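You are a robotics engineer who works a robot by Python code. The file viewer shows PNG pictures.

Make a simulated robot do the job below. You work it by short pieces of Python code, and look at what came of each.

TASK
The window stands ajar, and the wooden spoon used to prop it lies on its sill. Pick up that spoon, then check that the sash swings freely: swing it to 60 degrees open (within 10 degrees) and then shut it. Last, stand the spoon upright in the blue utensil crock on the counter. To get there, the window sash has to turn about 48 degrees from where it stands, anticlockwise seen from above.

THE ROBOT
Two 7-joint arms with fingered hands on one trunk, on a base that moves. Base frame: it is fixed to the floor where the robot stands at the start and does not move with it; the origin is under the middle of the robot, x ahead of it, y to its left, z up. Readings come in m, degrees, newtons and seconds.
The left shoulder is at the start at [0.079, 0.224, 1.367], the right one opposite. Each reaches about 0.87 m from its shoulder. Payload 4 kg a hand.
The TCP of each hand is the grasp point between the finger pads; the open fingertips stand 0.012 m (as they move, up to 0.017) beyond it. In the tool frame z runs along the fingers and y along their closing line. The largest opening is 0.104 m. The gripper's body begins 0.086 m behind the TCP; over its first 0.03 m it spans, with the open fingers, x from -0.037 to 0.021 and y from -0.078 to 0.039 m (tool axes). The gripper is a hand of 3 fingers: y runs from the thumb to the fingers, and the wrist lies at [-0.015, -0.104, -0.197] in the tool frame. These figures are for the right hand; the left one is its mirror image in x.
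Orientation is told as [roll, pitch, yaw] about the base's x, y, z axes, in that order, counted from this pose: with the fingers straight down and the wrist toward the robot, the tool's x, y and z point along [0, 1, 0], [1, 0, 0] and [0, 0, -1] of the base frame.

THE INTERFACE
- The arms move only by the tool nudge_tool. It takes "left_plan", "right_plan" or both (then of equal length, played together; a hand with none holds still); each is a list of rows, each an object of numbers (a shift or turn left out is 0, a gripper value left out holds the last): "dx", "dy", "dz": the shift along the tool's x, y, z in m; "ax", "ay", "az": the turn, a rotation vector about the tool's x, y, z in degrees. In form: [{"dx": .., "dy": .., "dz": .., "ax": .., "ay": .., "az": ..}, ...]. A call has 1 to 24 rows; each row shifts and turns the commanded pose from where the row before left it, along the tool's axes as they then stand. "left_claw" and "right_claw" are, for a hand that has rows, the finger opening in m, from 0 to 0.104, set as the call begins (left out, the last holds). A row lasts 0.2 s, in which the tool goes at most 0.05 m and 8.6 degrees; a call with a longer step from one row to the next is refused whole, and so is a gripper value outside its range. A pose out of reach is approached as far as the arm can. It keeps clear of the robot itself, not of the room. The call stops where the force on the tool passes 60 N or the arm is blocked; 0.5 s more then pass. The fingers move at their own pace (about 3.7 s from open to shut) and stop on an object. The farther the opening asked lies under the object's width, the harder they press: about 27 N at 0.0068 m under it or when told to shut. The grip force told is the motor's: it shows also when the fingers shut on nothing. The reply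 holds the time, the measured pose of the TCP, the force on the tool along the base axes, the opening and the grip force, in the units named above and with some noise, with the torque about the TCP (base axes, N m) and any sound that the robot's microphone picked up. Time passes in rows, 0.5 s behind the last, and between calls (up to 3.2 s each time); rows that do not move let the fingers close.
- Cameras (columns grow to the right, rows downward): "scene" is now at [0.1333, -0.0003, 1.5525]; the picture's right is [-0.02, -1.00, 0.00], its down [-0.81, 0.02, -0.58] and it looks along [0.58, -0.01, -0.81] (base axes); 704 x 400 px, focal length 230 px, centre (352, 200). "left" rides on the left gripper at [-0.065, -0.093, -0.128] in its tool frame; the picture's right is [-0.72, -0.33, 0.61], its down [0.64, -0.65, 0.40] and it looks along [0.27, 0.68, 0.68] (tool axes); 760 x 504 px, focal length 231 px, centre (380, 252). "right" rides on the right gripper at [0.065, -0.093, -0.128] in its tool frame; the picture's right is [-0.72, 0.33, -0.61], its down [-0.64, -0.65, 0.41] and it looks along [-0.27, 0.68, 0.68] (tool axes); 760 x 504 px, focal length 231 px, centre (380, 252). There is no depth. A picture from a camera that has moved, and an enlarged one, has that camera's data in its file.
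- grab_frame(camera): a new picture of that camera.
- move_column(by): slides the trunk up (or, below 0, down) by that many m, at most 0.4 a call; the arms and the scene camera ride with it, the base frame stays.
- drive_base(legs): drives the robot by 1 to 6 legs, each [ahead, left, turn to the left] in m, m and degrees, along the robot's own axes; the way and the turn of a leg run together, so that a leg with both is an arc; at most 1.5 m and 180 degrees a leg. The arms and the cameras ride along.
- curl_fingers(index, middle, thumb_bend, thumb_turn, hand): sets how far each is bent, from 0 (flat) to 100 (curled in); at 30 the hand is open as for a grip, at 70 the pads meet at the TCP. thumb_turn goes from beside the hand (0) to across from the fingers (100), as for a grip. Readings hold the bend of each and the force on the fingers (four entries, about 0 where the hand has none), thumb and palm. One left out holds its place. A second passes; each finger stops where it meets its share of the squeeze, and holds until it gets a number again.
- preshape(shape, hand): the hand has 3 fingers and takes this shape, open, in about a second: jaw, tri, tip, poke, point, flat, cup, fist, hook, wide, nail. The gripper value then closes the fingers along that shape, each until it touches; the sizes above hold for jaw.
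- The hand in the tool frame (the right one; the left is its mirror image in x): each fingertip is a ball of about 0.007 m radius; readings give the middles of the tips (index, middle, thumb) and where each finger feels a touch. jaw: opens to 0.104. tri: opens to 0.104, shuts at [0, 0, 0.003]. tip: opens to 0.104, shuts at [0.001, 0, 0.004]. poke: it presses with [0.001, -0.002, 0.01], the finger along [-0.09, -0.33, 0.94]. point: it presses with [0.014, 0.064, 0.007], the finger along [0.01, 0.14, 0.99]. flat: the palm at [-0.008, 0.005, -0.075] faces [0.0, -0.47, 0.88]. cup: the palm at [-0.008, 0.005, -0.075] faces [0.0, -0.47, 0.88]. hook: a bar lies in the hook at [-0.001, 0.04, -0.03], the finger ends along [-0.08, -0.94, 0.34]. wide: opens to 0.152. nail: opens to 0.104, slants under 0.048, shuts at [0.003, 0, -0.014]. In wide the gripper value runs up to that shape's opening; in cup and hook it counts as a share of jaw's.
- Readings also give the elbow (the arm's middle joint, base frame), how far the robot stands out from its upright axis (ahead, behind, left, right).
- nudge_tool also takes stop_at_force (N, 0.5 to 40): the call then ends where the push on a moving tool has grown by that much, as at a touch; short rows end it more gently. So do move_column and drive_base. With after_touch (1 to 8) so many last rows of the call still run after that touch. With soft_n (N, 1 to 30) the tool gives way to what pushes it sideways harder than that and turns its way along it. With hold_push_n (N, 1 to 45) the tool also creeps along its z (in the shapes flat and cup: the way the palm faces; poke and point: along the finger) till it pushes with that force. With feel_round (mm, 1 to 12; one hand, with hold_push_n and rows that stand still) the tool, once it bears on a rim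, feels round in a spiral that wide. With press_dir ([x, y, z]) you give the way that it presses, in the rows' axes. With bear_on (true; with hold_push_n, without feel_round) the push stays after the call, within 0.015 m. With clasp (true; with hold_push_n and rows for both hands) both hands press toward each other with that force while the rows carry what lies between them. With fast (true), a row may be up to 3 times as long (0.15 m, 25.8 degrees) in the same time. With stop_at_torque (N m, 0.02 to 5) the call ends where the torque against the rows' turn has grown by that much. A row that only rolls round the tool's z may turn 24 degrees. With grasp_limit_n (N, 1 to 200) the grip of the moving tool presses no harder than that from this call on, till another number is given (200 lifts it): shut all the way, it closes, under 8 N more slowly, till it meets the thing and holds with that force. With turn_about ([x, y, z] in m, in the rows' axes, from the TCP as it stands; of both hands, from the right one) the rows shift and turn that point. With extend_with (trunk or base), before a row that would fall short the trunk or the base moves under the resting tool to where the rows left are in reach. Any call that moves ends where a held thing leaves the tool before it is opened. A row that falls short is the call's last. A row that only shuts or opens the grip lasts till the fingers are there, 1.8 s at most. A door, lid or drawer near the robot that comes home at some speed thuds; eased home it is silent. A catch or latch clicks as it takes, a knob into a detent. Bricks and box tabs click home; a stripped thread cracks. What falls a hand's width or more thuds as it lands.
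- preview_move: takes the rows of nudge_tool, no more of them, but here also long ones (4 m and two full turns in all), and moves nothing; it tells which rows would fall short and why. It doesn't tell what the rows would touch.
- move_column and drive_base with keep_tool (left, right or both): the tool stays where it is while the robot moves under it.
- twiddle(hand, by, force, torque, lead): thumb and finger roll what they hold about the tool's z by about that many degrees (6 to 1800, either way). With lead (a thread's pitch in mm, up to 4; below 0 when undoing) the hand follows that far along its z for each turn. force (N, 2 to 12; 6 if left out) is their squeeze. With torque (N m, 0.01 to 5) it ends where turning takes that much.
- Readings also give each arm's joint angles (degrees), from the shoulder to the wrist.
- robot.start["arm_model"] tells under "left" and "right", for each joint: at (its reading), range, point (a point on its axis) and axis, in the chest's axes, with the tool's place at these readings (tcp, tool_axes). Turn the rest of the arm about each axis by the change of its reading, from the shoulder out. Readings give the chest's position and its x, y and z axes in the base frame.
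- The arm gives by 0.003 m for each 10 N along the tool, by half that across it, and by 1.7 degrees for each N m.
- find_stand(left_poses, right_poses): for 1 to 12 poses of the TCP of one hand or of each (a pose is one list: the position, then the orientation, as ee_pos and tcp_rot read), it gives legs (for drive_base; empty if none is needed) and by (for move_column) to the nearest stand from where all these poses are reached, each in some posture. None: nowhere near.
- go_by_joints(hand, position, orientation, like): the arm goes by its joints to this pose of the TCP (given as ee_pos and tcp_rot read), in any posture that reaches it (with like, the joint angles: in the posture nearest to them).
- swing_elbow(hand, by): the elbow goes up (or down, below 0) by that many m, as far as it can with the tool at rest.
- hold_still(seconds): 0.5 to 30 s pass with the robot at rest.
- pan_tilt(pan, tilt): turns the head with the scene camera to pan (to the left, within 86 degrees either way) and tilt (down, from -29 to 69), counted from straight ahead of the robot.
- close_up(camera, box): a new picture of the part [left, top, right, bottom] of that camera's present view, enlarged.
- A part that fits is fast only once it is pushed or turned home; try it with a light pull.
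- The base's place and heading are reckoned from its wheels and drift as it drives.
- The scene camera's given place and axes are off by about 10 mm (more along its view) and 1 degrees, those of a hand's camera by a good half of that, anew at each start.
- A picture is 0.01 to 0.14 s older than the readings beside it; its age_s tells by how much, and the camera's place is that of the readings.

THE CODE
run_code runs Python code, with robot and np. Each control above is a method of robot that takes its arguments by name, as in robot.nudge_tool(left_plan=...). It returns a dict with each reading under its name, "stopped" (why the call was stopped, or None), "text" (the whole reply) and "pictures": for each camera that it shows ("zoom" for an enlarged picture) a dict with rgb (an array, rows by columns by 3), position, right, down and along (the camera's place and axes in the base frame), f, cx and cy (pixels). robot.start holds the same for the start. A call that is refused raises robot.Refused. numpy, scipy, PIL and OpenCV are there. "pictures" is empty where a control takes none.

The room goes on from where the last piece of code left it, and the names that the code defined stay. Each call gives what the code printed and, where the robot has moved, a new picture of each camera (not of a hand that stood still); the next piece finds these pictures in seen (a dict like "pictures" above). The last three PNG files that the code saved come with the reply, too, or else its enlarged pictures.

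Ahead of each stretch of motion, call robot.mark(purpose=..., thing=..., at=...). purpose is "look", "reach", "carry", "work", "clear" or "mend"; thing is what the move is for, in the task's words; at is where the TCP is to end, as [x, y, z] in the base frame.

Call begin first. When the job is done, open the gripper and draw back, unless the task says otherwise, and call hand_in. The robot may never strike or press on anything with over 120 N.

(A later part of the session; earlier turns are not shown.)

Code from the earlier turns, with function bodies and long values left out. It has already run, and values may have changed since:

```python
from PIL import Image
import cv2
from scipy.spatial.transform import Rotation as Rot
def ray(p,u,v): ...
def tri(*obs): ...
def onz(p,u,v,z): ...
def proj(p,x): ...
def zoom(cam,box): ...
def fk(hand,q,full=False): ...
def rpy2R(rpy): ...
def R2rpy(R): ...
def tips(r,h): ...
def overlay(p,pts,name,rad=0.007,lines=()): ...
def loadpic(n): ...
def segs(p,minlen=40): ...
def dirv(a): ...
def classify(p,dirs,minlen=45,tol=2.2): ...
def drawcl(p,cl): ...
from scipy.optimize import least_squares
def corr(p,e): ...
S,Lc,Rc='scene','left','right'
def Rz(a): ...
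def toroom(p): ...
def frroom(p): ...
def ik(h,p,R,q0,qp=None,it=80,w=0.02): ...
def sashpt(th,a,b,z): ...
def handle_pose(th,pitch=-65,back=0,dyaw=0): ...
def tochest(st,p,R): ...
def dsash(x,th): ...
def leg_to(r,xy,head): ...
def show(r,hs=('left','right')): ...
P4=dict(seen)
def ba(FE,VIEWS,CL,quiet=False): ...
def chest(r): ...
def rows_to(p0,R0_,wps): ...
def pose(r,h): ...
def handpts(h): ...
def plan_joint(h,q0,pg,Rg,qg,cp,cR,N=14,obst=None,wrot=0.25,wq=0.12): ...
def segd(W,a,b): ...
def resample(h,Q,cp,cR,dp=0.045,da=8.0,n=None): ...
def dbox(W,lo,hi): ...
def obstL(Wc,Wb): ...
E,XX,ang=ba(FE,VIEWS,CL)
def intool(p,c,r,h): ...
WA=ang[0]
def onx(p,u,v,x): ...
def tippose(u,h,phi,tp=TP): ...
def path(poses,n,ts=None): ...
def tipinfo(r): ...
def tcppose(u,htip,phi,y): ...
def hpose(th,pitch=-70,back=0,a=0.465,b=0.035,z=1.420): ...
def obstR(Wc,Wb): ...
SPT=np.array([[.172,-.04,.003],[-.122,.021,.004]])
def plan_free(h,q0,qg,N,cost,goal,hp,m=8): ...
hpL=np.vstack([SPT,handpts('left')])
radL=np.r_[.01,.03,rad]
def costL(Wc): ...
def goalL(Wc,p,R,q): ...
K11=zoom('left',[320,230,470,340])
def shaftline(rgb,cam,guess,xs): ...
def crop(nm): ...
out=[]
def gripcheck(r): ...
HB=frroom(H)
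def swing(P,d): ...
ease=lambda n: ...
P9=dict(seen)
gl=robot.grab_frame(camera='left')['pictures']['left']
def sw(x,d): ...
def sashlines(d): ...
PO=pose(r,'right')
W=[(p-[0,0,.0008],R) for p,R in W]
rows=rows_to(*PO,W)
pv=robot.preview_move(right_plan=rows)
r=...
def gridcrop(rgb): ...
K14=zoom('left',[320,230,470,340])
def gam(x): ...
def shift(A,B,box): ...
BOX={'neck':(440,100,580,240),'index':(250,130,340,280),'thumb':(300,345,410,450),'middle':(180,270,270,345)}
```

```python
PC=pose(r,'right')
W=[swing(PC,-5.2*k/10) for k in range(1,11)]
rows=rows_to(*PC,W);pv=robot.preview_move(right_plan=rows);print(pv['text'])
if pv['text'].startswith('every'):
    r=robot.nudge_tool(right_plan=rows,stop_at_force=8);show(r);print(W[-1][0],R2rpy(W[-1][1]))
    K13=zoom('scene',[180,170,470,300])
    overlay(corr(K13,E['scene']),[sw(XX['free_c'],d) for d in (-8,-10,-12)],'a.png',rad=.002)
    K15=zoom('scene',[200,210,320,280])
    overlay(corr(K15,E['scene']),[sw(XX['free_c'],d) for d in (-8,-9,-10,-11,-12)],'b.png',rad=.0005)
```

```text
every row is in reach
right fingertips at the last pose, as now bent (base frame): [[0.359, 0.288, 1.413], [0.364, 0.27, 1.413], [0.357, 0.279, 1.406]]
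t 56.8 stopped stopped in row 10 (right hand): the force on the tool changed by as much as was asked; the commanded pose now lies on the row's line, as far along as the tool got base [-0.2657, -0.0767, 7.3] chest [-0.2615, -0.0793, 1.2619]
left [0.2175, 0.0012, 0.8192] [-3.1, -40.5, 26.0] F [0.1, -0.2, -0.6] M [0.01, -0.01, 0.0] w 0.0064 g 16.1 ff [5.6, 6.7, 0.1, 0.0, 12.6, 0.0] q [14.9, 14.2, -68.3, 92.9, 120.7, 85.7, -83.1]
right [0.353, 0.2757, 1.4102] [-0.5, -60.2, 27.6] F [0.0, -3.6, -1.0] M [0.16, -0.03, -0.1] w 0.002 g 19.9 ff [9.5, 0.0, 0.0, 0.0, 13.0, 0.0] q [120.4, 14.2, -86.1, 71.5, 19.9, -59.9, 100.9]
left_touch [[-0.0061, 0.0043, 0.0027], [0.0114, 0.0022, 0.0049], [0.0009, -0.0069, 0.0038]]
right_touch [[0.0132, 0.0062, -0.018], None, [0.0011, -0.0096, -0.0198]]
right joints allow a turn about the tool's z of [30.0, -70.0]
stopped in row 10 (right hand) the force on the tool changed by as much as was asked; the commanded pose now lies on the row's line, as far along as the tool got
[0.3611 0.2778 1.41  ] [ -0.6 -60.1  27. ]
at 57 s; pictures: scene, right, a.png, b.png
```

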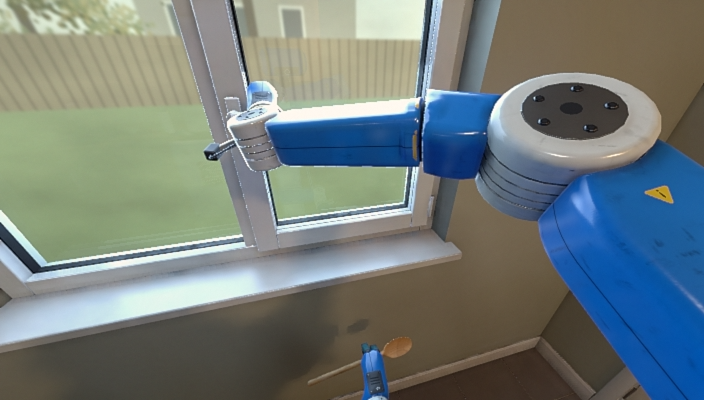

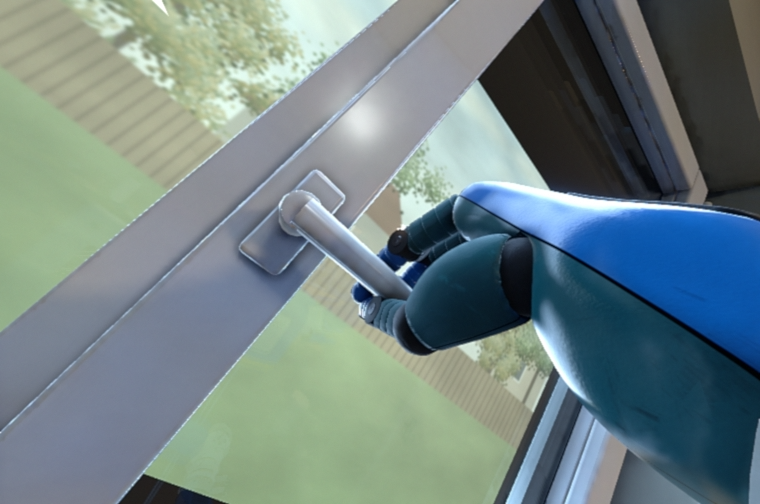

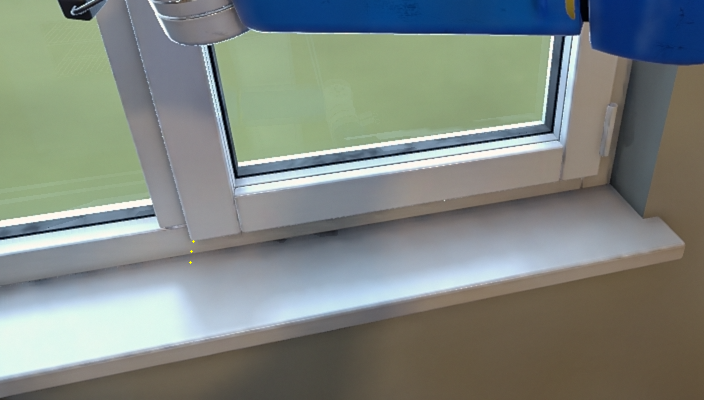

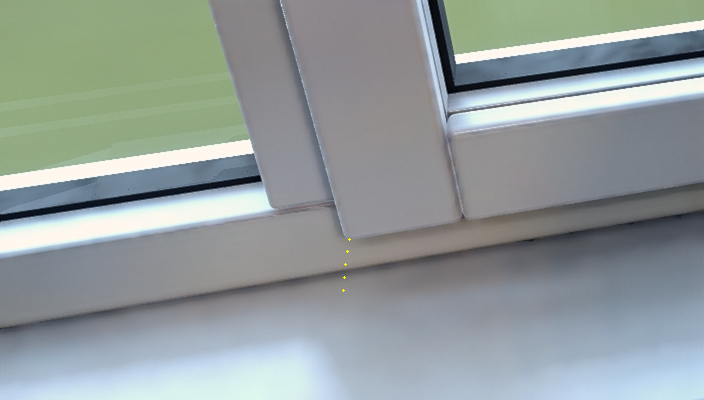

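```python
cp,cR=chest(r);print(r['stands out'])
c4=corr(P4['right'],E['right'])
for uv in ((158,358),(232,399)): print('wheel',cR.T@(onz(c4,*uv,.07)-cp))
sd=np.array([.985,-.18,.013]);sd/=np.linalg.norm(sd)
def upright(yaw,sd=None):
    sd=globals()['sd'] if sd is None else sd
    z=np.array([0,0,1.])-sd*sd[2];z/=np.linalg.norm(z);A=np.array([sd,np.cross(z,sd),z]).T
    d=np.array([0,0,-1.]);zz=dirv(yaw);B=np.array([d,np.cross(zz,d),zz]).T
    return B@A.T
ql0=np.array(r['left_joint angles'])
for yw in (-80,-60,-40,-20,0,20):
    o=[]
    for z in (0.02,-.17):
        q,e=ik('left',np.array([.8,.17,z]),upright(yw),[60,10,-30,70,110,50,-20]);o.append((q.round(0).tolist(),round(e,3)))
    print(yw,o)
def costL(Wc):
    Wr=(Wc@cR.T+cp)@Rz(-WA).T
    return 3*np.concatenate([np.maximum(0,radL+.17-segd(Wc,[0,0,-.8],[0.0,0,.25])),np.maximum(0,Wr[:,0]+radL-.30),[0.5*max(0,.15-Wc[-2,1])]])
def goalL(Wc,p,R,q): return np.r_[3*(R@sd-[0,0,-1]),5*(p[2]+.10)]
Q,c=plan_free('left',ql0,np.array([30,10,-55,110,110,50,-20.]),8,costL,goalL,hpL);print(c);QL=Q
for q in Q:
    p,R,pts,_=fk('left',q,True);print('  ',q.round(0),p.round(2),toroom(cR@p+cp).round(2),R[:,2].round(2),pts[3].round(2),pts[5].round(2),[toroom(cR@(p+R@t)+cp).round(2).tolist() for t in SPT])
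p,R=pose(r,'right');REST=(cp+cR@[.40,-.12,.22],cR@rpy2R([0,-25,22]))
WR=path([(p,R),(p-R[:,2]*.06,R),REST],20,ts=np.array([0,5,20.]))
q=r['right_joint angles']
for p,R in WR[1::2]:
    q,e=ik('right',cR.T@(p-cp),cR.T@R,q);print(q.round(0),round(e,3),(cR.T@(p-cp)).round(2),fk('right',q,True)[2][[3,5]].round(2).tolist())
WL=resample('left',np.vstack([ql0,QL]),cp,cR,n=20)
print(robot.preview_move(left_plan=rows_to(*pose(r,'left'),WL),right_plan=rows_to(*pose(r,'right'),WR))['text'])
```

```text
[0.676, 0.344, 0.34, 0.317]
wheel [ 0.3078  0.2041 -1.191 ]
wheel [ 0.3005 -0.2196 -1.1911]
-80 [([59.0, 43.0, -27.0, 55.0, 135.0, -34.0, 8.0], np.float64(0.0)), ([52.0, 26.0, -13.0, 32.0, 137.0, -48.0, -22.0], np.float64(0.0))]
-60 [([64.0, 58.0, -55.0, 79.0, 155.0, 8.0, 7.0], np.float64(0.0)), ([55.0, 48.0, -68.0, 64.0, 85.0, 24.0, 74.0], np.float64(0.0))]
-40 [([86.0, 61.0, -91.0, 89.0, 160.0, 44.0, 24.0], np.float64(0.01)), ([36.0, 30.0, -29.0, 75.0, 130.0, 23.0, -8.0], np.float64(0.0))]
-20 [([49.0, 24.0, -21.0, 88.0, 150.0, 58.0, -43.0], np.float64(0.0)), ([36.0, 18.0, -25.0, 75.0, 123.0, 45.0, -17.0], np.float64(0.0))]
0 [([54.0, 9.0, -16.0, 77.0, 125.0, 71.0, -41.0], np.float64(0.0)), ([43.0, 7.0, -24.0, 62.0, 112.0, 66.0, -14.0], np.float64(0.0))]
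20 [([67.0, 2.0, -16.0, 53.0, 112.0, 87.0, -30.0], np.float64(0.0)), ([62.0, -3.0, -23.0, 27.0, 110.0, 84.0, -0.0], np.float64(0.0))]
0.01582540587315618
   [ 14.  15. -67.  99. 119.  86. -78.] [ 0.49  0.01 -0.4 ] [ 0.19 -0.11  0.86] [ 0.69  0.05 -0.72] [ 0.16  0.28 -0.3 ] [ 0.28 -0.02 -0.33] [[0.18, 0.05, 0.8], [0.2, -0.23, 0.9]]
   [ 14.  16. -65. 105. 117.  86. -74.] [ 0.49  0.01 -0.36] [ 0.19 -0.12  0.9 ] [ 0.75 -0.04 -0.66] [ 0.16  0.28 -0.3 ] [ 0.28 -0.02 -0.3 ] [[0.18, 0.03, 0.81], [0.2, -0.23, 0.96]]
   [ 13.  16. -64. 110. 116.  86. -69.] [ 0.49  0.01 -0.32] [ 0.19 -0.12  0.94] [ 0.8  -0.13 -0.59] [ 0.16  0.28 -0.3 ] [ 0.27 -0.01 -0.27] [[0.18, 0.01, 0.83], [0.2, -0.22, 1.02]]
   [ 13.  16. -62. 115. 114.  86. -64.] [ 0.49  0.   -0.27] [ 0.19 -0.12  0.99] [ 0.84 -0.21 -0.5 ] [ 0.16  0.28 -0.3 ] [ 0.27 -0.01 -0.24] [[0.18, -0.01, 0.85], [0.2, -0.21, 1.08]]
   [ 14.  15. -60. 119. 113.  85. -59.] [ 0.49  0.   -0.23] [ 0.19 -0.12  1.03] [ 0.88 -0.28 -0.39] [ 0.16  0.28 -0.3 ] [ 0.27 -0.01 -0.22] [[0.18, -0.04, 0.87], [0.2, -0.19, 1.13]]
   [ 14.  13. -59. 122. 112.  85. -54.] [ 0.49  0.   -0.19] [ 0.19 -0.13  1.07] [ 0.9  -0.33 -0.27] [ 0.17  0.27 -0.3 ] [ 0.27 -0.01 -0.19] [[0.18, -0.07, 0.91], [0.2, -0.17, 1.19]]
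   [ 15.  11. -57. 125. 111.  85. -50.] [ 0.49  0.   -0.14] [ 0.19 -0.13  1.12] [ 0.92 -0.36 -0.15] [ 0.17  0.26 -0.3 ] [ 0.27 -0.01 -0.16] [[0.18, -0.1, 0.94], [0.2, -0.15, 1.24]]
   [ 17.   8. -55. 127. 110.  85. -45.] [ 0.49  0.   -0.1 ] [ 0.19 -0.12  1.16] [ 0.93 -0.38 -0.01] [ 0.18  0.24 -0.3 ] [ 0.27 -0.02 -0.13] [[0.19, -0.13, 0.98], [0.19, -0.13, 1.28]]
[122.  16. -85.  75.  22. -62. 100.] 0.0 [0.63 0.27 0.16] [[0.35, -0.13, 0.18], [0.43, 0.18, 0.17]]
[124.  19. -84.  80.  24. -65. 100.] 0.0 [0.61 0.26 0.18] [[0.35, -0.14, 0.2], [0.41, 0.17, 0.18]]
[125.  22. -82.  85.  28. -67.  97.] 0.0 [0.59 0.25 0.18] [[0.35, -0.16, 0.21], [0.39, 0.16, 0.2]]
[127.  27. -80.  91.  36. -68.  93.] 0.0 [0.57 0.23 0.19] [[0.34, -0.18, 0.23], [0.37, 0.14, 0.23]]
[128.  34. -77.  97.  44. -70.  90.] 0.0 [0.55 0.19 0.2 ] [[0.33, -0.22, 0.24], [0.35, 0.1, 0.25]]
[128.  42. -74. 104.  53. -72.  86.] 0.0 [0.52 0.15 0.21] [[0.32, -0.26, 0.25], [0.33, 0.06, 0.28]]
[128.  51. -70. 111.  63. -73.  81.] 0.0 [0.49 0.09 0.21] [[0.3, -0.31, 0.25], [0.31, 0.01, 0.3]]
[127.  62. -66. 117.  74. -74.  74.] 0.0 [0.46 0.03 0.22] [[0.27, -0.37, 0.25], [0.28, -0.06, 0.32]]
[126.  75. -61. 121.  87. -75.  65.] 0.0 [ 0.43 -0.04  0.22] [[0.23, -0.42, 0.23], [0.26, -0.12, 0.34]]
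[124.  89. -57. 123. 101. -77.  53.] 0.0 [ 0.4  -0.12  0.22] [[0.18, -0.47, 0.2], [0.24, -0.2, 0.35]]
every row is in reach
left fingertips at the last pose, as now bent (base frame): [[0.23, -0.01, 1.166], [0.231, -0.011, 1.149], [0.225, -0.03, 1.158]]
right fingertips at the last pose, as now bent (base frame): [[0.143, -0.138, 1.482], [0.154, -0.157, 1.484], [0.144, -0.149, 1.48]]
at 57 s; pictures: scene
```

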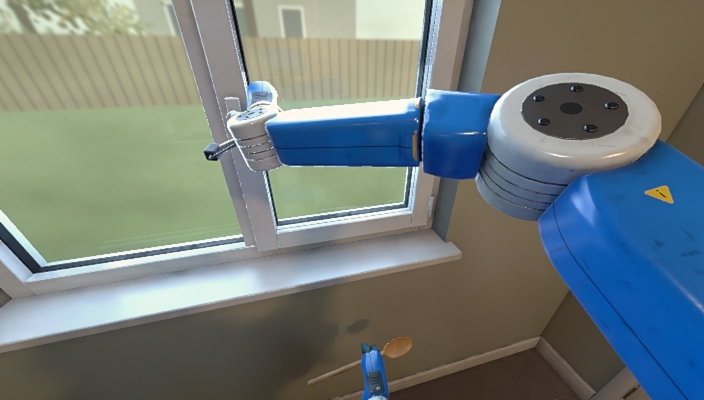

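```python
robot.mark(purpose='clear',thing='window sash',at=[float(v) for v in REST[0]])
r=robot.nudge_tool(right_plan=[{'dx':0.0}],right_claw=0.045);show(r,('right',))
if r['right_width']>0.035:
    p,R=pose(r,'right');WR=path([(p,R),(p-R[:,2]*.06,R),REST],20,ts=np.array([0,5,20.]))
    r=robot.nudge_tool(left_plan=rows_to(*pose(r,'left'),WL),right_plan=rows_to(p,R,WR),grasp_limit_n=16);show(r)
    gripcheck(r)
    K15=zoom('scene',[200,210,320,280])
    overlay(corr(K15,E['scene']),[sw(XX['free_c'],d) for d in (-8,-9,-10,-11,-12)],'b.png',rad=.0005)
```

```text
t 59.1 stopped None base [-0.2657, -0.0768, 7.3] chest [-0.2627, -0.0785, 1.2619]
right [0.3525, 0.275, 1.4127] [-0.6, -60.3, 27.2] F [0.1, -0.7, 0.3] M [-0.01, 0.02, -0.01] w 0.0446 g 0.1 ff [0.0, 0.1, 0.0, 0.0, 0.0, 0.1] q [120.7, 14.3, -85.9, 71.5, 20.4, -60.4, 100.4]
left_mean force [-0.12, -0.12, -0.43]
left_touch [[-0.0058, 0.0046, 0.0031], [0.0111, 0.0023, 0.0047], [0.0011, -0.0066, 0.0035]]
right_mean force [-0.29, -0.59, -1.42]
right joints allow a turn about the tool's z of [30.0, -70.0]
t 64.5 stopped None base [-0.2657, -0.0768, 7.3] chest [-0.2639, -0.08, 1.2628]
left [0.2263, -0.0192, 1.16] [-89.1, -10.3, 74.9] F [0.5, -0.3, -1.0] M [0.02, 0.01, 0.0] w 0.0055 g 15.6 ff [5.5, 7.1, 0.0, 0.1, 12.3, 0.0] q [16.8, 8.2, -55.7, 126.9, 109.8, 84.8, -45.1]
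right [0.1527, -0.1474, 1.4802] [-0.1, -24.7, 29.4] F [0.8, 0.0, 0.0] M [0.0, 0.01, 0.0] w 0.0446 g 0.0 ff [0.1, 0.1, 0.0, 0.0, 0.0, 0.0] q [123.8, 88.4, -56.6, 122.6, 100.9, -77.0, 52.5]
left_touch [[-0.0061, 0.0045, 0.0044], [0.0107, 0.002, 0.0053], [0.001, -0.0074, 0.0032]]
left joints allow a turn about the tool's z of [230.0, -30.0]
right joints allow a turn about the tool's z of [150.0, -190.0]
left w 0.0055 [5.5, 7.1, 0.0, 0.1, 12.3, 0.0] [[-0.0061, 0.0045, 0.0044], [0.0107, 0.002, 0.0053], [0.001, -0.0074, 0.0032]] [[-0.0062, 0.0089, 0.0042], [0.0124, 0.005, 0.0033], [0.0006, -0.0122, 0.0028]]
at 64 s; pictures: scene, right, left, g.png, b.png
```

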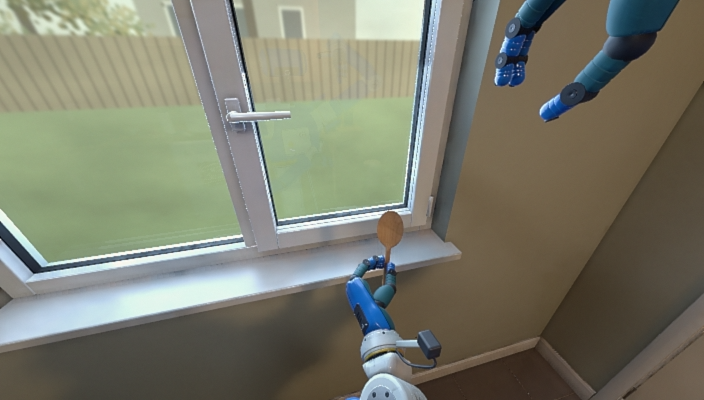

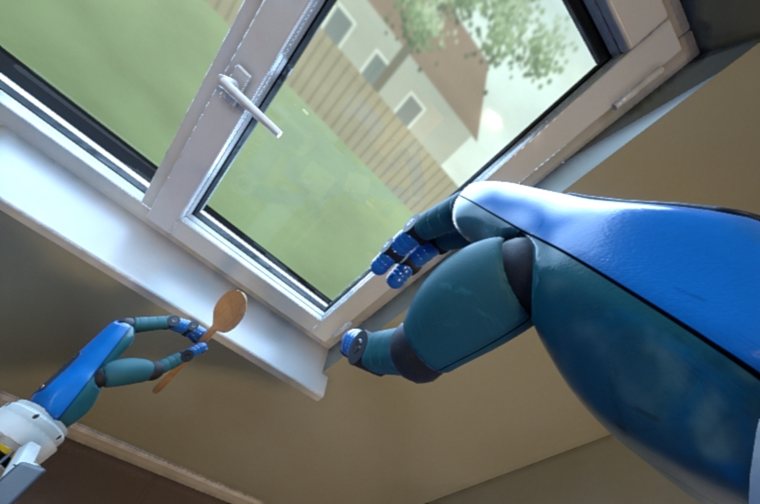

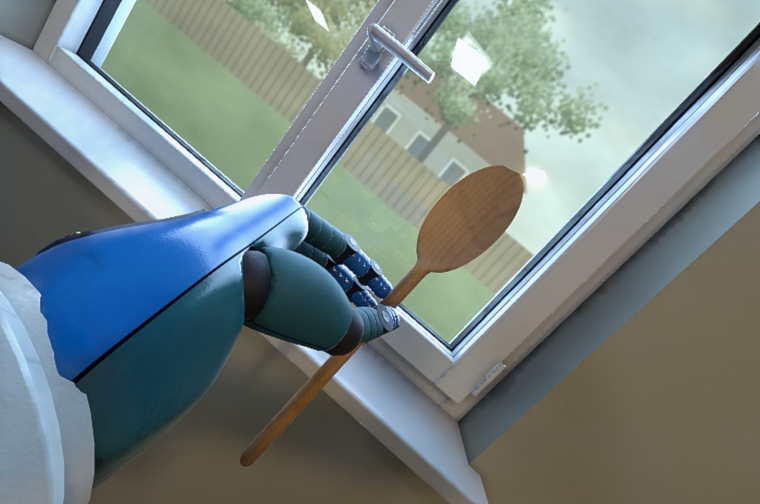

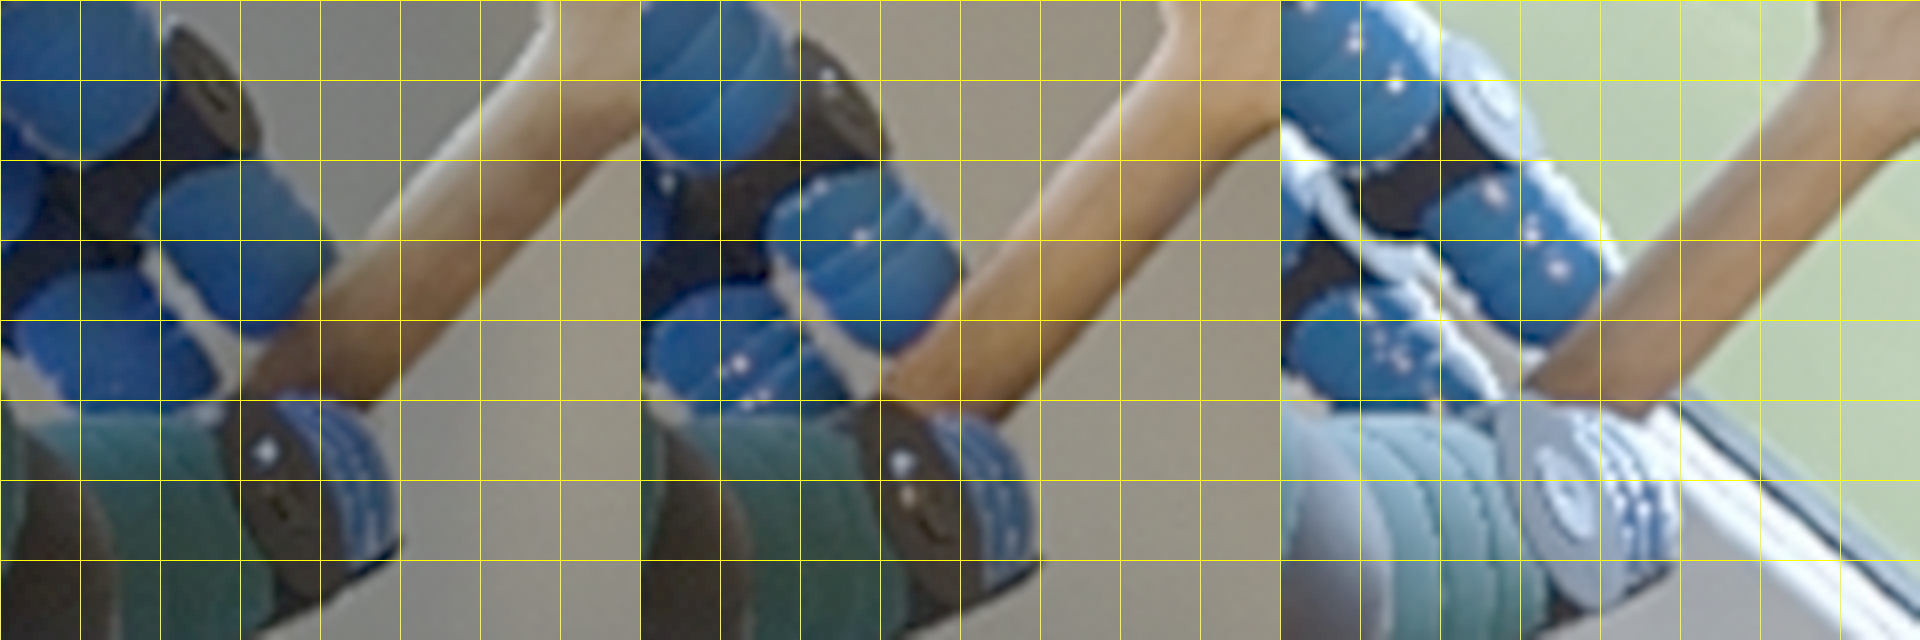

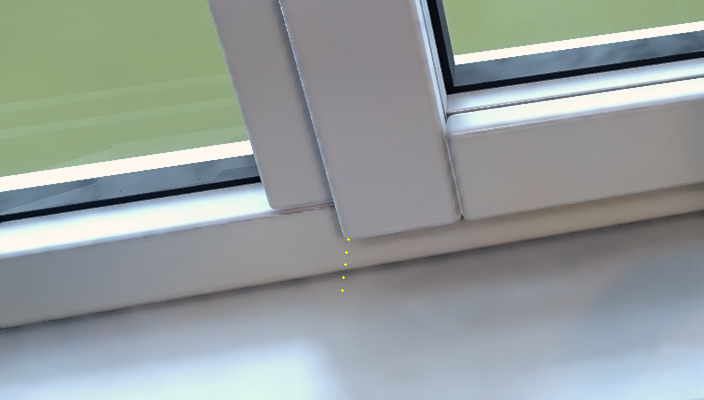

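```python
r11=r;P11=dict(seen)
K16=zoom('scene',[335,205,440,300]);K17=zoom('right',[130,280,280,400]);K18=zoom('left',[220,150,560,480])
```

```text
at 64 s; pictures: 119_zoom.png, 120_zoom.png, 121_zoom.png
```

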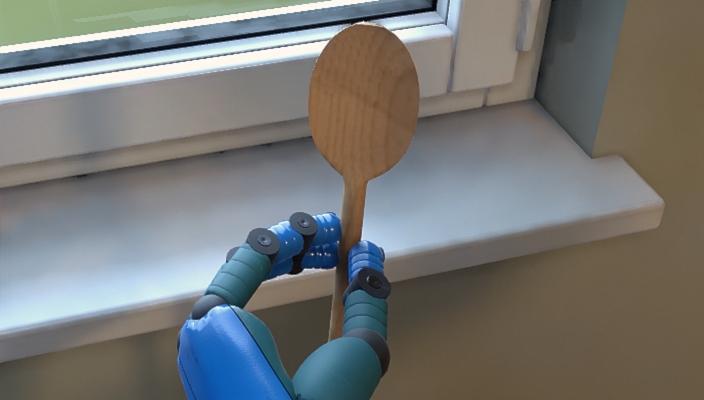

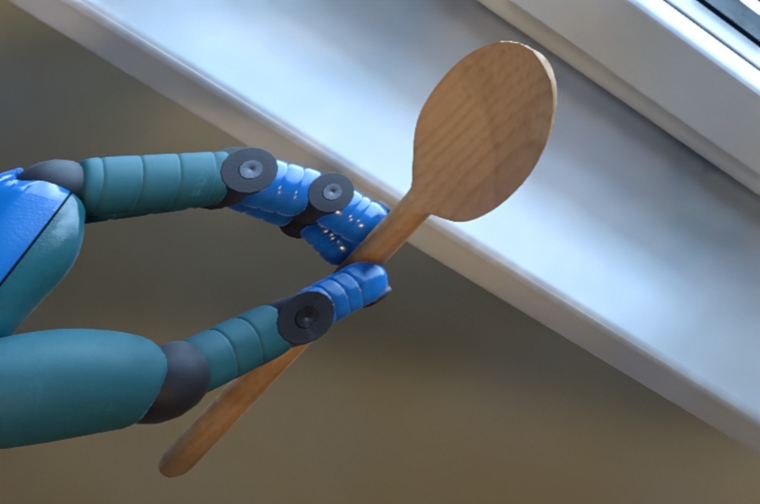

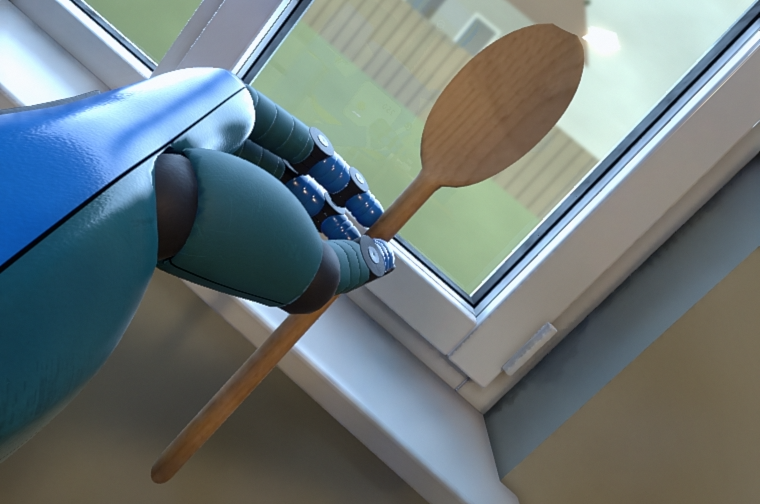

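```python
a,b,c=intool(K16,S,r,'left'),intool(K17,Rc,r,'left'),intool(K18,Lc,r,'left')
en=tri((b,168,470),(c,158,478));nk=tri((a,355,180),(b,420,200),(c,431,178));tp=tri((a,365,23),(b,521,45),(c,568,29));print(en,nk,tp)
SE,SN,ST=en[0],nk[0],tp[0];sd=(SE-SN)/np.linalg.norm(SE-SN);print(sd)
x,y,h=r['robot x, y, heading'];tg=frroom([-1.10,-.50,0]);hf=WA-180
mid=(np.array([x,y])+tg[:2])/2;hm=h+(hf-h)*.55
legs=[leg_to(r,mid,hm),leg_to({'robot x, y, heading':[mid[0],mid[1],hm]},tg,hf)];print(legs)
robot.mark(purpose='carry',thing='wooden spoon',at=[float(v) for v in frroom([-1.92,-.69,1.09])])
r=robot.drive_base(legs=legs);show(r)
```

```text
(array([ 0.174 , -0.0334,  0.004 ]), [0.001, 0.001]) (array([-0.0369,  0.0059,  0.0068]), [0.0005, 0.0002, 0.0007]) (array([-0.1217,  0.0228,  0.0027]), [0.0006, 0.0055, 0.005])
[ 0.983  -0.1832 -0.0131]
[[0.08823831506494807, -0.5456738797779214, -87.13734266258285], [0.5346458118130435, -0.014922049277498795, -71.29418945120413]]
t 72.4 stopped None base [-0.7204, -0.9812, -147.3] chest [-0.7214, -0.9793, 1.2631]
left [-1.1366, -1.2435, 1.1595] [-89.1, -10.5, -79.9] F [0.4, 0.3, -1.3] M [0.01, 0.03, -0.01] w 0.0066 g 16.7 ff [5.5, 7.9, 0.0, 0.0, 12.6, 0.1] q [16.8, 8.2, -55.7, 126.9, 109.7, 84.8, -45.1]
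right [-1.1251, -1.0957, 1.4814] [-0.1, -24.7, -125.3] F [0.4, 0.1, 0.7] M [-0.02, -0.02, 0.01] w 0.0446 g 0.0 ff [0.1, 0.0, 0.0, 0.1, 0.0, 0.1] q [123.8, 88.4, -56.6, 122.6, 100.9, -76.9, 52.5]
left_touch [[-0.006, 0.0042, 0.003], [0.0103, 0.0035, 0.0062], [0.0013, -0.0061, 0.0034]]
cut short leg 1, 2
at 72 s; pictures: scene, right, left
```

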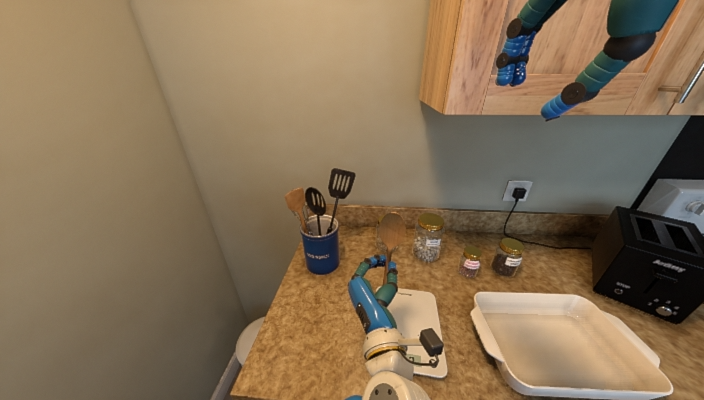

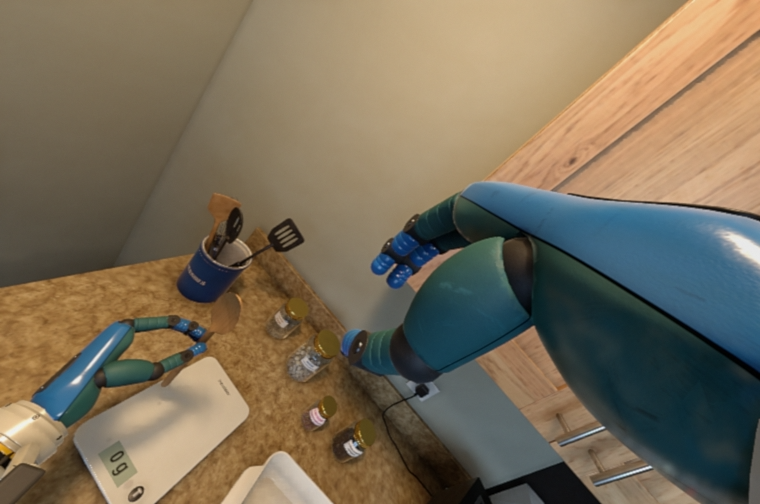

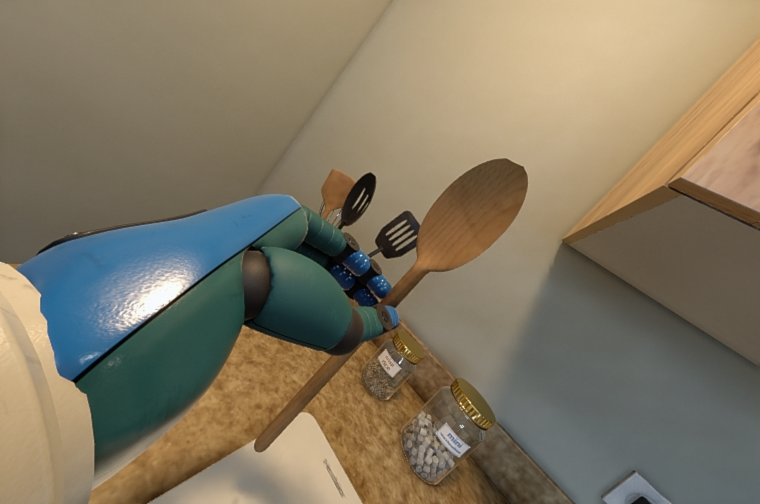

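```python
print([l for l in r['text'].split('\n') if 'cut' in l or 'sound' in l or 'bump' in l])
r12=r;P12=dict(seen)
C0=zoom('scene',[265,160,385,280]);C1=zoom('right',[160,185,320,305]);C2=zoom('left',[300,160,450,280])
```

```text
['cut short: leg 1, 2']
at 72 s; pictures: 124_zoom.png, 125_zoom.png, 126_zoom.png
```

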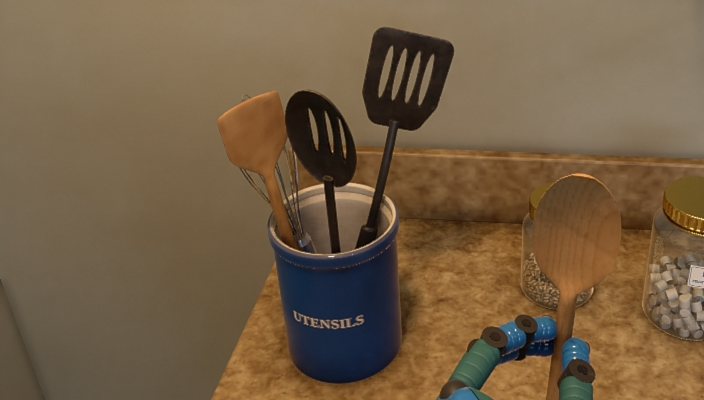

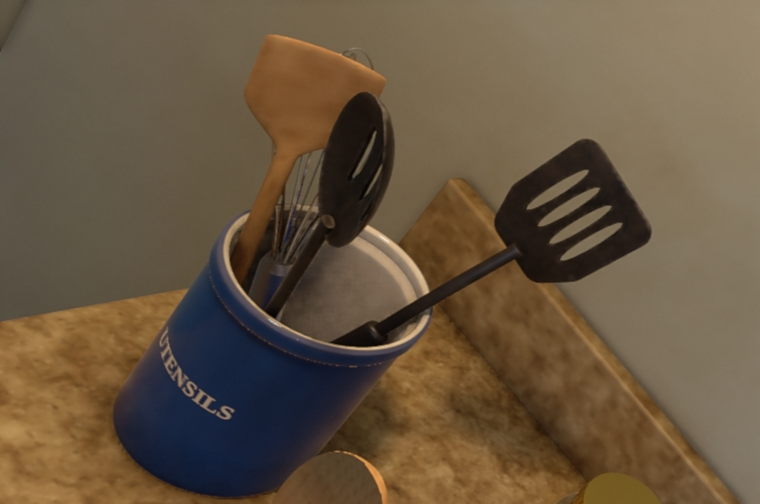

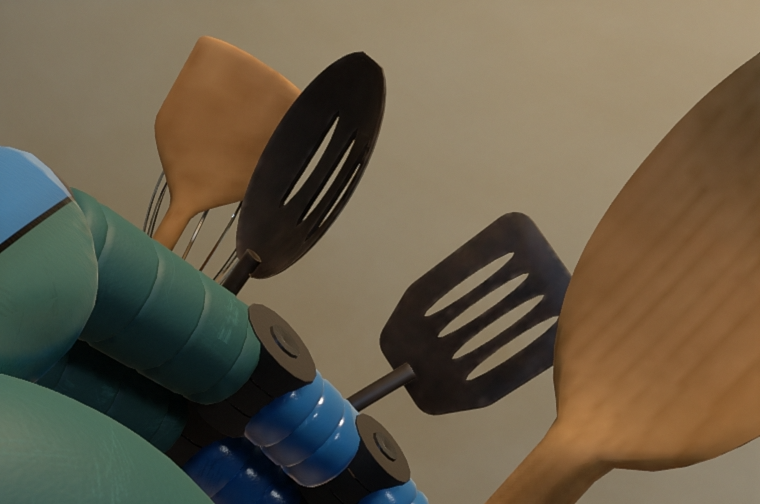

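```python
cp,cR=chest(r);HD=np.degrees(np.arctan2(cR[1,0],cR[0,0]));O=np.array([cp[0],cp[1],0]);print(HD)
def toL(p): return Rz(-HD)@(np.array(p)-O)
def frL(p): return Rz(HD)@np.array(p)+O
def inL(p,c):
    q=corr(p,E[c]);q['position']=toL(q['position'])
    for a in ('right','down','along'): q[a]=Rz(-HD)@q[a]
    return q
c0,c1,c2=inL(C0,S),inL(C1,Rc),inL(C2,Lc)
U={}
for n,o in {'slot_neck':((c0,328,179),(c1,328,221),(c2,253,257)),'slot_top':((c0,303,90),(c1,366,92),(c2,364,52)),
 'turn_neck':((c0,394,122),(c1,519,250),(c2,411,371)),'turn_tl':((c0,378,28),(c1,589,139),(c2,517,212)),'turn_tr':((c0,453,43),(c1,651,233)),
 'spat_l':((c0,218,120),(c1,268,36),(c2,202,37)),'spat_r':((c0,277,91),(c1,385,78)),'spat_neck':((c0,267,174),(c1,285,154),(c2,181,211)),'whisk_fer':((c0,303,238),(c1,280,264)),'turn_grip':((c0,369,229),(c1,376,332)),'whisk_top':((c0,247,96),(c1,358,48))}.items():
    U[n]=tri(*o)[0];print(n,tri(*o))
rim=[(c0,268,225),(c0,399,222),(c0,335,258),(c0,355,184),(c0,300,254),(c0,380,244),(c1,218,245),(c1,431,305),(c1,340,352),(c1,262,318),(c1,385,235),(c1,400,346)]
def f(x): return [np.linalg.norm((lambda o,d:o+d*(x[2]-o[2])/d[2])(*ray(c,u,v))[:2]-x[:2])-x[3] for c,u,v in rim]
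so=least_squares(f,[.8,.2,1.06,.06]);CR=so.x;print('rim',CR,so.fun)
ff=inL(P12['scene'],S);fr=inL(P12['right'],Rc);fl=inL(P12['left'],Lc)
print('scale corner',tri((ff,432,293),(fr,248,411)),'back corner',tri((c1,399,246),(c0,277,218)))
for z in (.88,.9,.92): print(z,onz(c0,340,382,z),onz(c1,114,420,z),onz(c0,402,335,z),onz(c0,289,345,z))
def circ(c,rad,z,n=40): return [np.array([c[0]+rad*np.cos(t),c[1]+rad*np.sin(t),z]) for t in np.linspace(0,2*np.pi,n)]
for c,n in ((c0,'a'),(c1,'b')): overlay(c,circ(CR,CR[3],CR[2])+circ(CR,CR[3],CR[2]-.16),n+'.png',rad=.0002)
```

```text
-147.5876933816488
slot_neck (array([0.6668, 0.1904, 1.1562]), [0.0018, 0.0009, 0.0016])
slot_top (array([0.6467, 0.1971, 1.2472]), [0.0026, 0.0031, 0.0015])
turn_neck (array([0.7858, 0.1567, 1.1498]), [0.0007, 0.0004, 0.0007])
turn_tl (array([0.7845, 0.1676, 1.2455]), [0.0016, 0.0006, 0.0011])
turn_tr (array([0.7896, 0.0986, 1.2332]), [0.0005, 0.0005])
spat_l (array([0.6562, 0.2736, 1.2119]), [0.0022, 0.0005, 0.0023])
spat_r (array([0.693 , 0.2338, 1.2242]), [0.0008, 0.0008])
spat_neck (array([0.6842, 0.2501, 1.1454]), [0.0015, 0.0003, 0.0012])
whisk_fer (array([0.7143, 0.2353, 1.0573]), [0.0006, 0.0006])
turn_grip (array([0.7544, 0.1802, 1.0433]), [0.0001, 0.0001])
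whisk_top (array([0.7019, 0.2651, 1.2147]), [0.0019, 0.0019])
rim [0.7187 0.2041 1.0804 0.061 ] [-0.0003  0.002   0.0012 -0.0014 -0.0012  0.0021  0.0002 -0.0006 -0.0008 -0.0012  0.002  -0.002 ]
scale corner (array([ 0.6131, -0.1413,  0.9493]), [0.0001, 0.0001]) back corner (array([1.067 , 0.4073, 0.8163]), [0.0021, 0.0021])
0.88 [0.7029 0.2097 0.88  ] [0.6943 0.2511 0.88  ] [0.7792 0.1574 0.88  ] [0.7483 0.2799 0.88  ]
0.9 [0.6848 0.2034 0.9   ] [0.6816 0.2405 0.9   ] [0.7587 0.1528 0.9   ] [0.7287 0.2714 0.9   ]
0.92 [0.6667 0.1971 0.92  ] [0.6689 0.2298 0.92  ] [0.7382 0.1482 0.92  ] [0.7092 0.2628 0.92  ]
at 72 s; pictures: a.png, b.png
```

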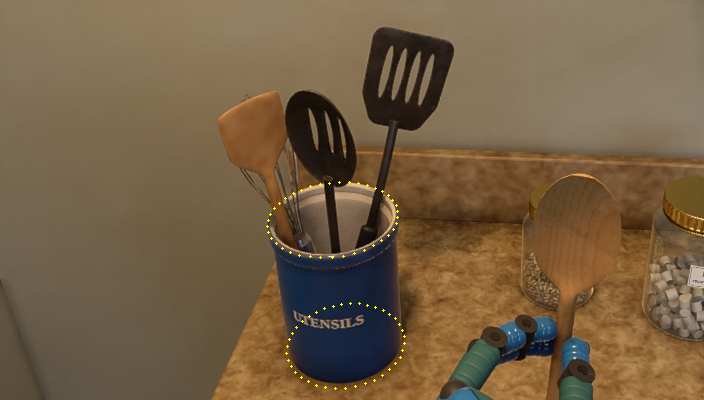

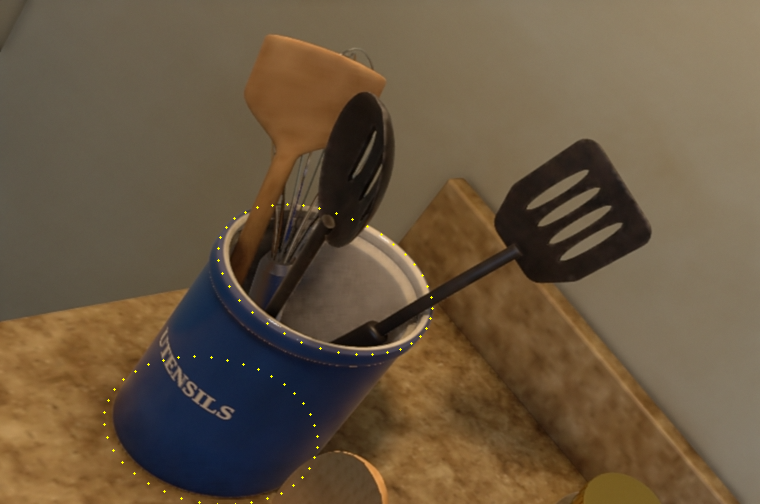

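```python
def line3(obs,zs):
    A=[];b=[]
    for c,p,q in obs:
        n=np.cross(ray(c,*p)[1],ray(c,*q)[1]);n/=np.linalg.norm(n);A.append(n);b.append(n@c['position'])
    A=np.array(A);b=np.array(b)
    return np.array([np.r_[np.linalg.lstsq(A[:,:2],b-A[:,2]*z,rcond=None)[0],z] for z in zs])
C3=zoom('scene',[290,190,350,250]);C4=zoom('right',[190,215,270,285]);c3,c4_=inL(C3,S),inL(C4,Rc)
Image.fromarray(gam(C3['rgb'])).save('a.png');Image.fromarray(gam(C4['rgb'])).save('b.png')
zs=(1.15,1.08,.94)
print('slot',line3([(c0,(328,179),(335.5,250)),(c1,(328,221),(272,310))],zs))
print('turn',line3([(c0,(394,122),(369,229)),(c1,(519,250),(376,332))],zs))
print('spat',line3([(c0,(267,174),(290,245)),(c1,(285,154),(238,270))],zs))
ql0=np.array(r['left_joint angles'])
for yw in (0,20,35,50,65):
    o=[]
    for z in (0.02,-.15):
        q,e=ik('left',np.array([.712,.155,z]),upright(yw),[50,0,-25,70,115,85,-30]);o.append((q.round(0).tolist(),round(float(e),3)))
    print(yw,o)
```

```text
slot [[0.6627 0.1871 1.15  ]
 [0.6718 0.1899 1.08  ]
 [0.69   0.1953 0.94  ]]
turn [[0.7813 0.1555 1.15  ]
 [0.7629 0.1716 1.08  ]
 [0.726  0.2037 0.94  ]]
spat [[0.6802 0.2472 1.15  ]
 [0.6878 0.2401 1.08  ]
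 [0.7031 0.2257 0.94  ]]
0 [([45.0, 10.0, -22.0, 98.0, 124.0, 81.0, -47.0], 0.0), ([32.0, 11.0, -31.0, 87.0, 114.0, 76.0, -24.0], 0.0)]
20 [([54.0, 3.0, -22.0, 80.0, 109.0, 96.0, -42.0], 0.0), ([42.0, 1.0, -29.0, 68.0, 105.0, 94.0, -20.0], 0.0)]
35 [([64.0, -1.0, -22.0, 61.0, 104.0, 108.0, -36.0], 0.0), ([55.0, -5.0, -25.0, 44.0, 106.0, 107.0, -12.0], 0.0)]
50 [([81.0, -11.0, 10.0, 25.0, 80.0, 111.0, -21.0], 0.0), ([73.0, -12.0, -4.0, 10.0, 99.0, 111.0, 2.0], 0.018)]
65 [([95.0, -16.0, 92.0, 16.0, 9.0, 111.0, -11.0], 0.035), ([79.0, -17.0, 75.0, 12.0, 27.0, 111.0, 3.0], 0.054)]
at 72 s; pictures: a.png, b.png
```

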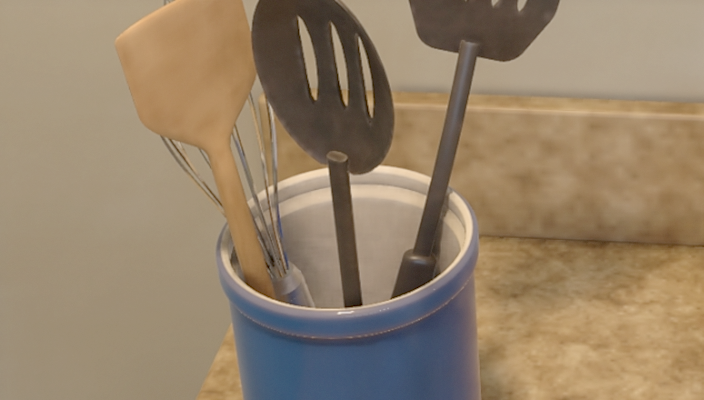

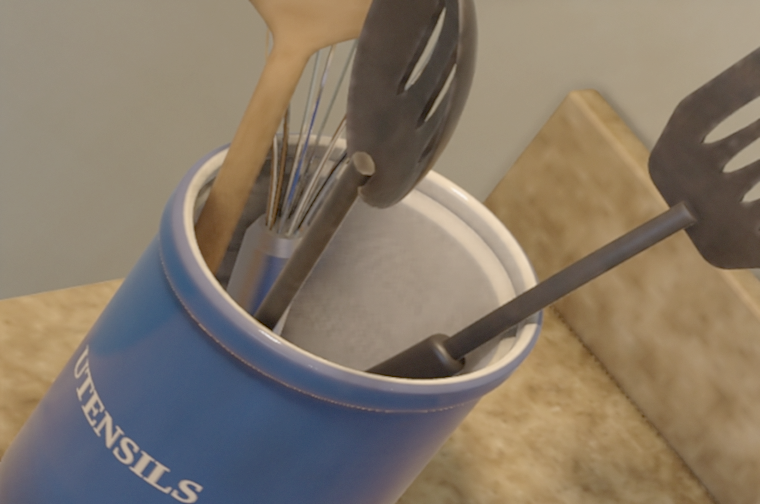

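```python
outl=[(c0,[(303,90),(288,103),(287,128),(298,158),(318,180),(340,186),(355,168),(353,138),(338,110),(320,94)]),(c1,[(366,92),(345,107),(328,143),(319,195),(326,238),(342,246),(372,215),(392,172),(393,135),(383,104)]),(c2,[(364,52),(325,70),(280,125),(250,180),(237,240),(262,278),(315,243),(360,178),(384,110),(382,72)])]
def disc(x,n=60):
    Rm=Rot.from_euler('zyx',x[3:6],degrees=True).as_matrix();t=np.linspace(0,2*np.pi,n)
    return x[:3]+np.outer(np.cos(t)*x[6],Rm[:,1])+np.outer(np.sin(t)*x[7],Rm[:,2])
def pj(c,X):
    d=X-c['position'];a=d@c['along'];return np.c_[c['cx']+c['f']*(d@c['right'])/a,c['cy']+c['f']*(d@c['down'])/a]
def f(x):
    D=disc(x,400);return np.concatenate([np.linalg.norm(pj(c,D)[None]-np.array(p)[:,None],axis=2).min(1) for c,p in outl])
best=min((least_squares(f,[.657,.195,1.2,a0,-10,0,.03,.048],x_scale=[.01,.01,.01,10,10,10,.01,.01]) for a0 in (-30,-15,0,20)),key=lambda s:s.cost)
SD=disc(best.x);print(best.x,best.cost,'right edge',SD[SD[:,1].argmin()])
def seg(a,b,rd,n=25): return np.c_[np.linspace(a,b,n),np.full(n,rd)]
OB={'slot_head':np.c_[SD,np.full(len(SD),.003)],'slot_shaft':np.vstack([seg([.665,.189,1.156],[.679,.192,1.04],.0045),seg([.679,.192,1.04],[.692,.195,.94],.009)]),
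 'turn_shaft':np.vstack([seg([.784,.156,1.15],[.754,.180,1.043],.004),seg([.754,.18,1.043],[.726,.204,.94],.009)]),
 'turn_head':np.vstack([seg([.783,.178,z],[.787,.098,z],.003,10) for z in np.linspace(1.145,1.245,10)]),
 'spat':np.vstack([seg([.684,.25,1.145],[.703,.226,.94],.008),seg([.693,.234,1.224],[.70,.228,1.16],.004)]),
 'crock':np.vstack([np.c_[np.array(circ(CR,.056,z,90)),np.full(90,.005)] for z in np.linspace(.94,1.076,12)])}
def handmodel(op=0):
    k=op/.034
    return np.vstack([seg([-.006,.009+.015*k,.005],[-.007,.018+.010*k,-.013],.0075,3),seg([-.007,.018+.01*k,-.013],[-.008,.028+.005*k,-.036],.009,4),seg([-.008,.028+.005*k,-.036],[-.008,.022,-.08],.01,5),
      seg([.011,.006+.018*k,.005],[.011,.019+.011*k,-.011],.0075,3),seg([.011,.019+.011*k,-.011],[.011,.035+.008*k,-.032],.009,4),seg([.011,.035+.008*k,-.032],[.011,.028,-.078],.01,5),
      seg([0,-.012-.014*k,.004],[0,-.02-.012*k,-.02],.009,3),seg([0,-.02-.012*k,-.02],[0,-.025,-.1],.014,6),seg([.003,.015,-.09],[.008,-.045,-.13],.026,5),seg([.015,-.06,-.14],[.015,-.104,-.197],.04,4),seg([-.066,-.1,-.14],[-.066,-.1,-.14],.022,1)])
sy=np.cross([0,0,1],sd);sy/=np.linalg.norm(sy);tt=np.linspace(0,2*np.pi,24)
SPM=np.vstack([seg(SE,SN,.0065),np.c_[(SN+ST)/2+np.outer(np.cos(tt)*.044,sd)+np.outer(np.sin(tt)*.03,sy),np.full(24,.003)]])
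def clr(M,p,R):
    X=p+M[:,:3]@R.T;return {k:(np.linalg.norm(X[:,None]-o[None,:,:3],axis=2)-M[:,3:]-o[None,:,3]).min() for k,o in OB.items()}
def inspose(end,up,yw):
    up=np.array(up)/np.linalg.norm(up);ax=np.cross([0,0,1],up);R=Rot.from_rotvec(ax/np.linalg.norm(ax)*np.arccos(up[2])).as_matrix()@upright(yw)
    return np.array(end)-R@SE,R
def evalins(bot,rim,yw,dy=0):
    bot=np.r_[bot,.94];up=(np.r_[rim,1.08]-bot)/.14;hm={};sm={};qs=[]
    for z in np.linspace(1.10,.94,9):
        p,R=inspose(bot+up*(z-.94),up,yw)
        for k,v in clr(handmodel(.03 if z<.945 else 0),p,R).items(): hm[k]=min(hm.get(k,1),v)
        for k,v in clr(SPM,p,R).items(): sm[k]=min(sm.get(k,1),v)
        if z>1.099 or z<.945:
            q,e=ik('left',p-[0,dy,cp[2]],R,[55,0,-25,55,105,100,-25]);qs.append((q.round(0).astype(int).tolist(),round(float(e),3)))
    print(yw,'hand',{k:int(v*1000) for k,v in hm.items() if v<.03},'spoon',{k:int(v*1000) for k,v in sm.items() if v<.03},qs)
for yw in (25,32,38,44): evalins([.717,.181],[.727,.168],yw)
for yw in (50,60): evalins([.715,.181],[.722,.168],yw,-.15)
```

```text
[  0.6586   0.191    1.1983 -11.2182  -8.8993  -3.0458   0.0287   0.0495] 90.54399226101252 right edge [0.6535 0.1628 1.1963]
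25 hand {'slot_head': -6, 'slot_shaft': -7, 'turn_shaft': 28, 'crock': 18} spoon {'slot_shaft': 13, 'turn_shaft': 8, 'crock': 7} [([60, 2, -24, 67, 108, 98, -41], 0.0), ([47, 1, -29, 60, 105, 97, -23], 0.0)]
32 hand {'slot_head': -1, 'slot_shaft': -5, 'turn_shaft': 25, 'crock': 18} spoon {'slot_shaft': 13, 'turn_shaft': 8, 'turn_head': 27, 'crock': 7} [([65, 0, -23, 57, 105, 103, -37], 0.0), ([53, -3, -27, 47, 103, 102, -18], 0.0)]
38 hand {'slot_head': 4, 'slot_shaft': 0, 'turn_shaft': 23, 'turn_head': 29, 'crock': 18} spoon {'slot_shaft': 13, 'turn_shaft': 8, 'turn_head': 25, 'crock': 7} [([70, -2, -22, 45, 104, 107, -33], 0.0), ([61, -6, -24, 31, 105, 106, -12], 0.0)]
44 hand {'slot_head': 7, 'slot_shaft': 5, 'turn_shaft': 20, 'turn_head': 28, 'crock': 18} spoon {'slot_shaft': 13, 'turn_shaft': 8, 'turn_head': 22, 'crock': 7} [([80, -5, -20, 26, 107, 110, -24], 0.0), ([72, -10, -21, 11, 110, 108, -2], 0.008)]
50 hand {'slot_head': 6, 'slot_shaft': 9, 'turn_shaft': 23, 'crock': 18} spoon {'slot_shaft': 11, 'turn_shaft': 9, 'turn_head': 28, 'crock': 8} [([64, 10, -18, 50, 103, 107, -33], 0.0), ([57, 6, -20, 34, 105, 106, -10], 0.0)]
60 hand {'slot_head': 13, 'slot_shaft': 16, 'turn_shaft': 19, 'crock': 18} spoon {'slot_shaft': 11, 'turn_shaft': 9, 'turn_head': 25, 'crock': 8} [([81, 5, -10, 15, 101, 111, -17], 0.0), ([69, 2, -11, 11, 105, 109, 0], 0.016)]
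at 72 s; pictures: none, as the robot has not moved
```

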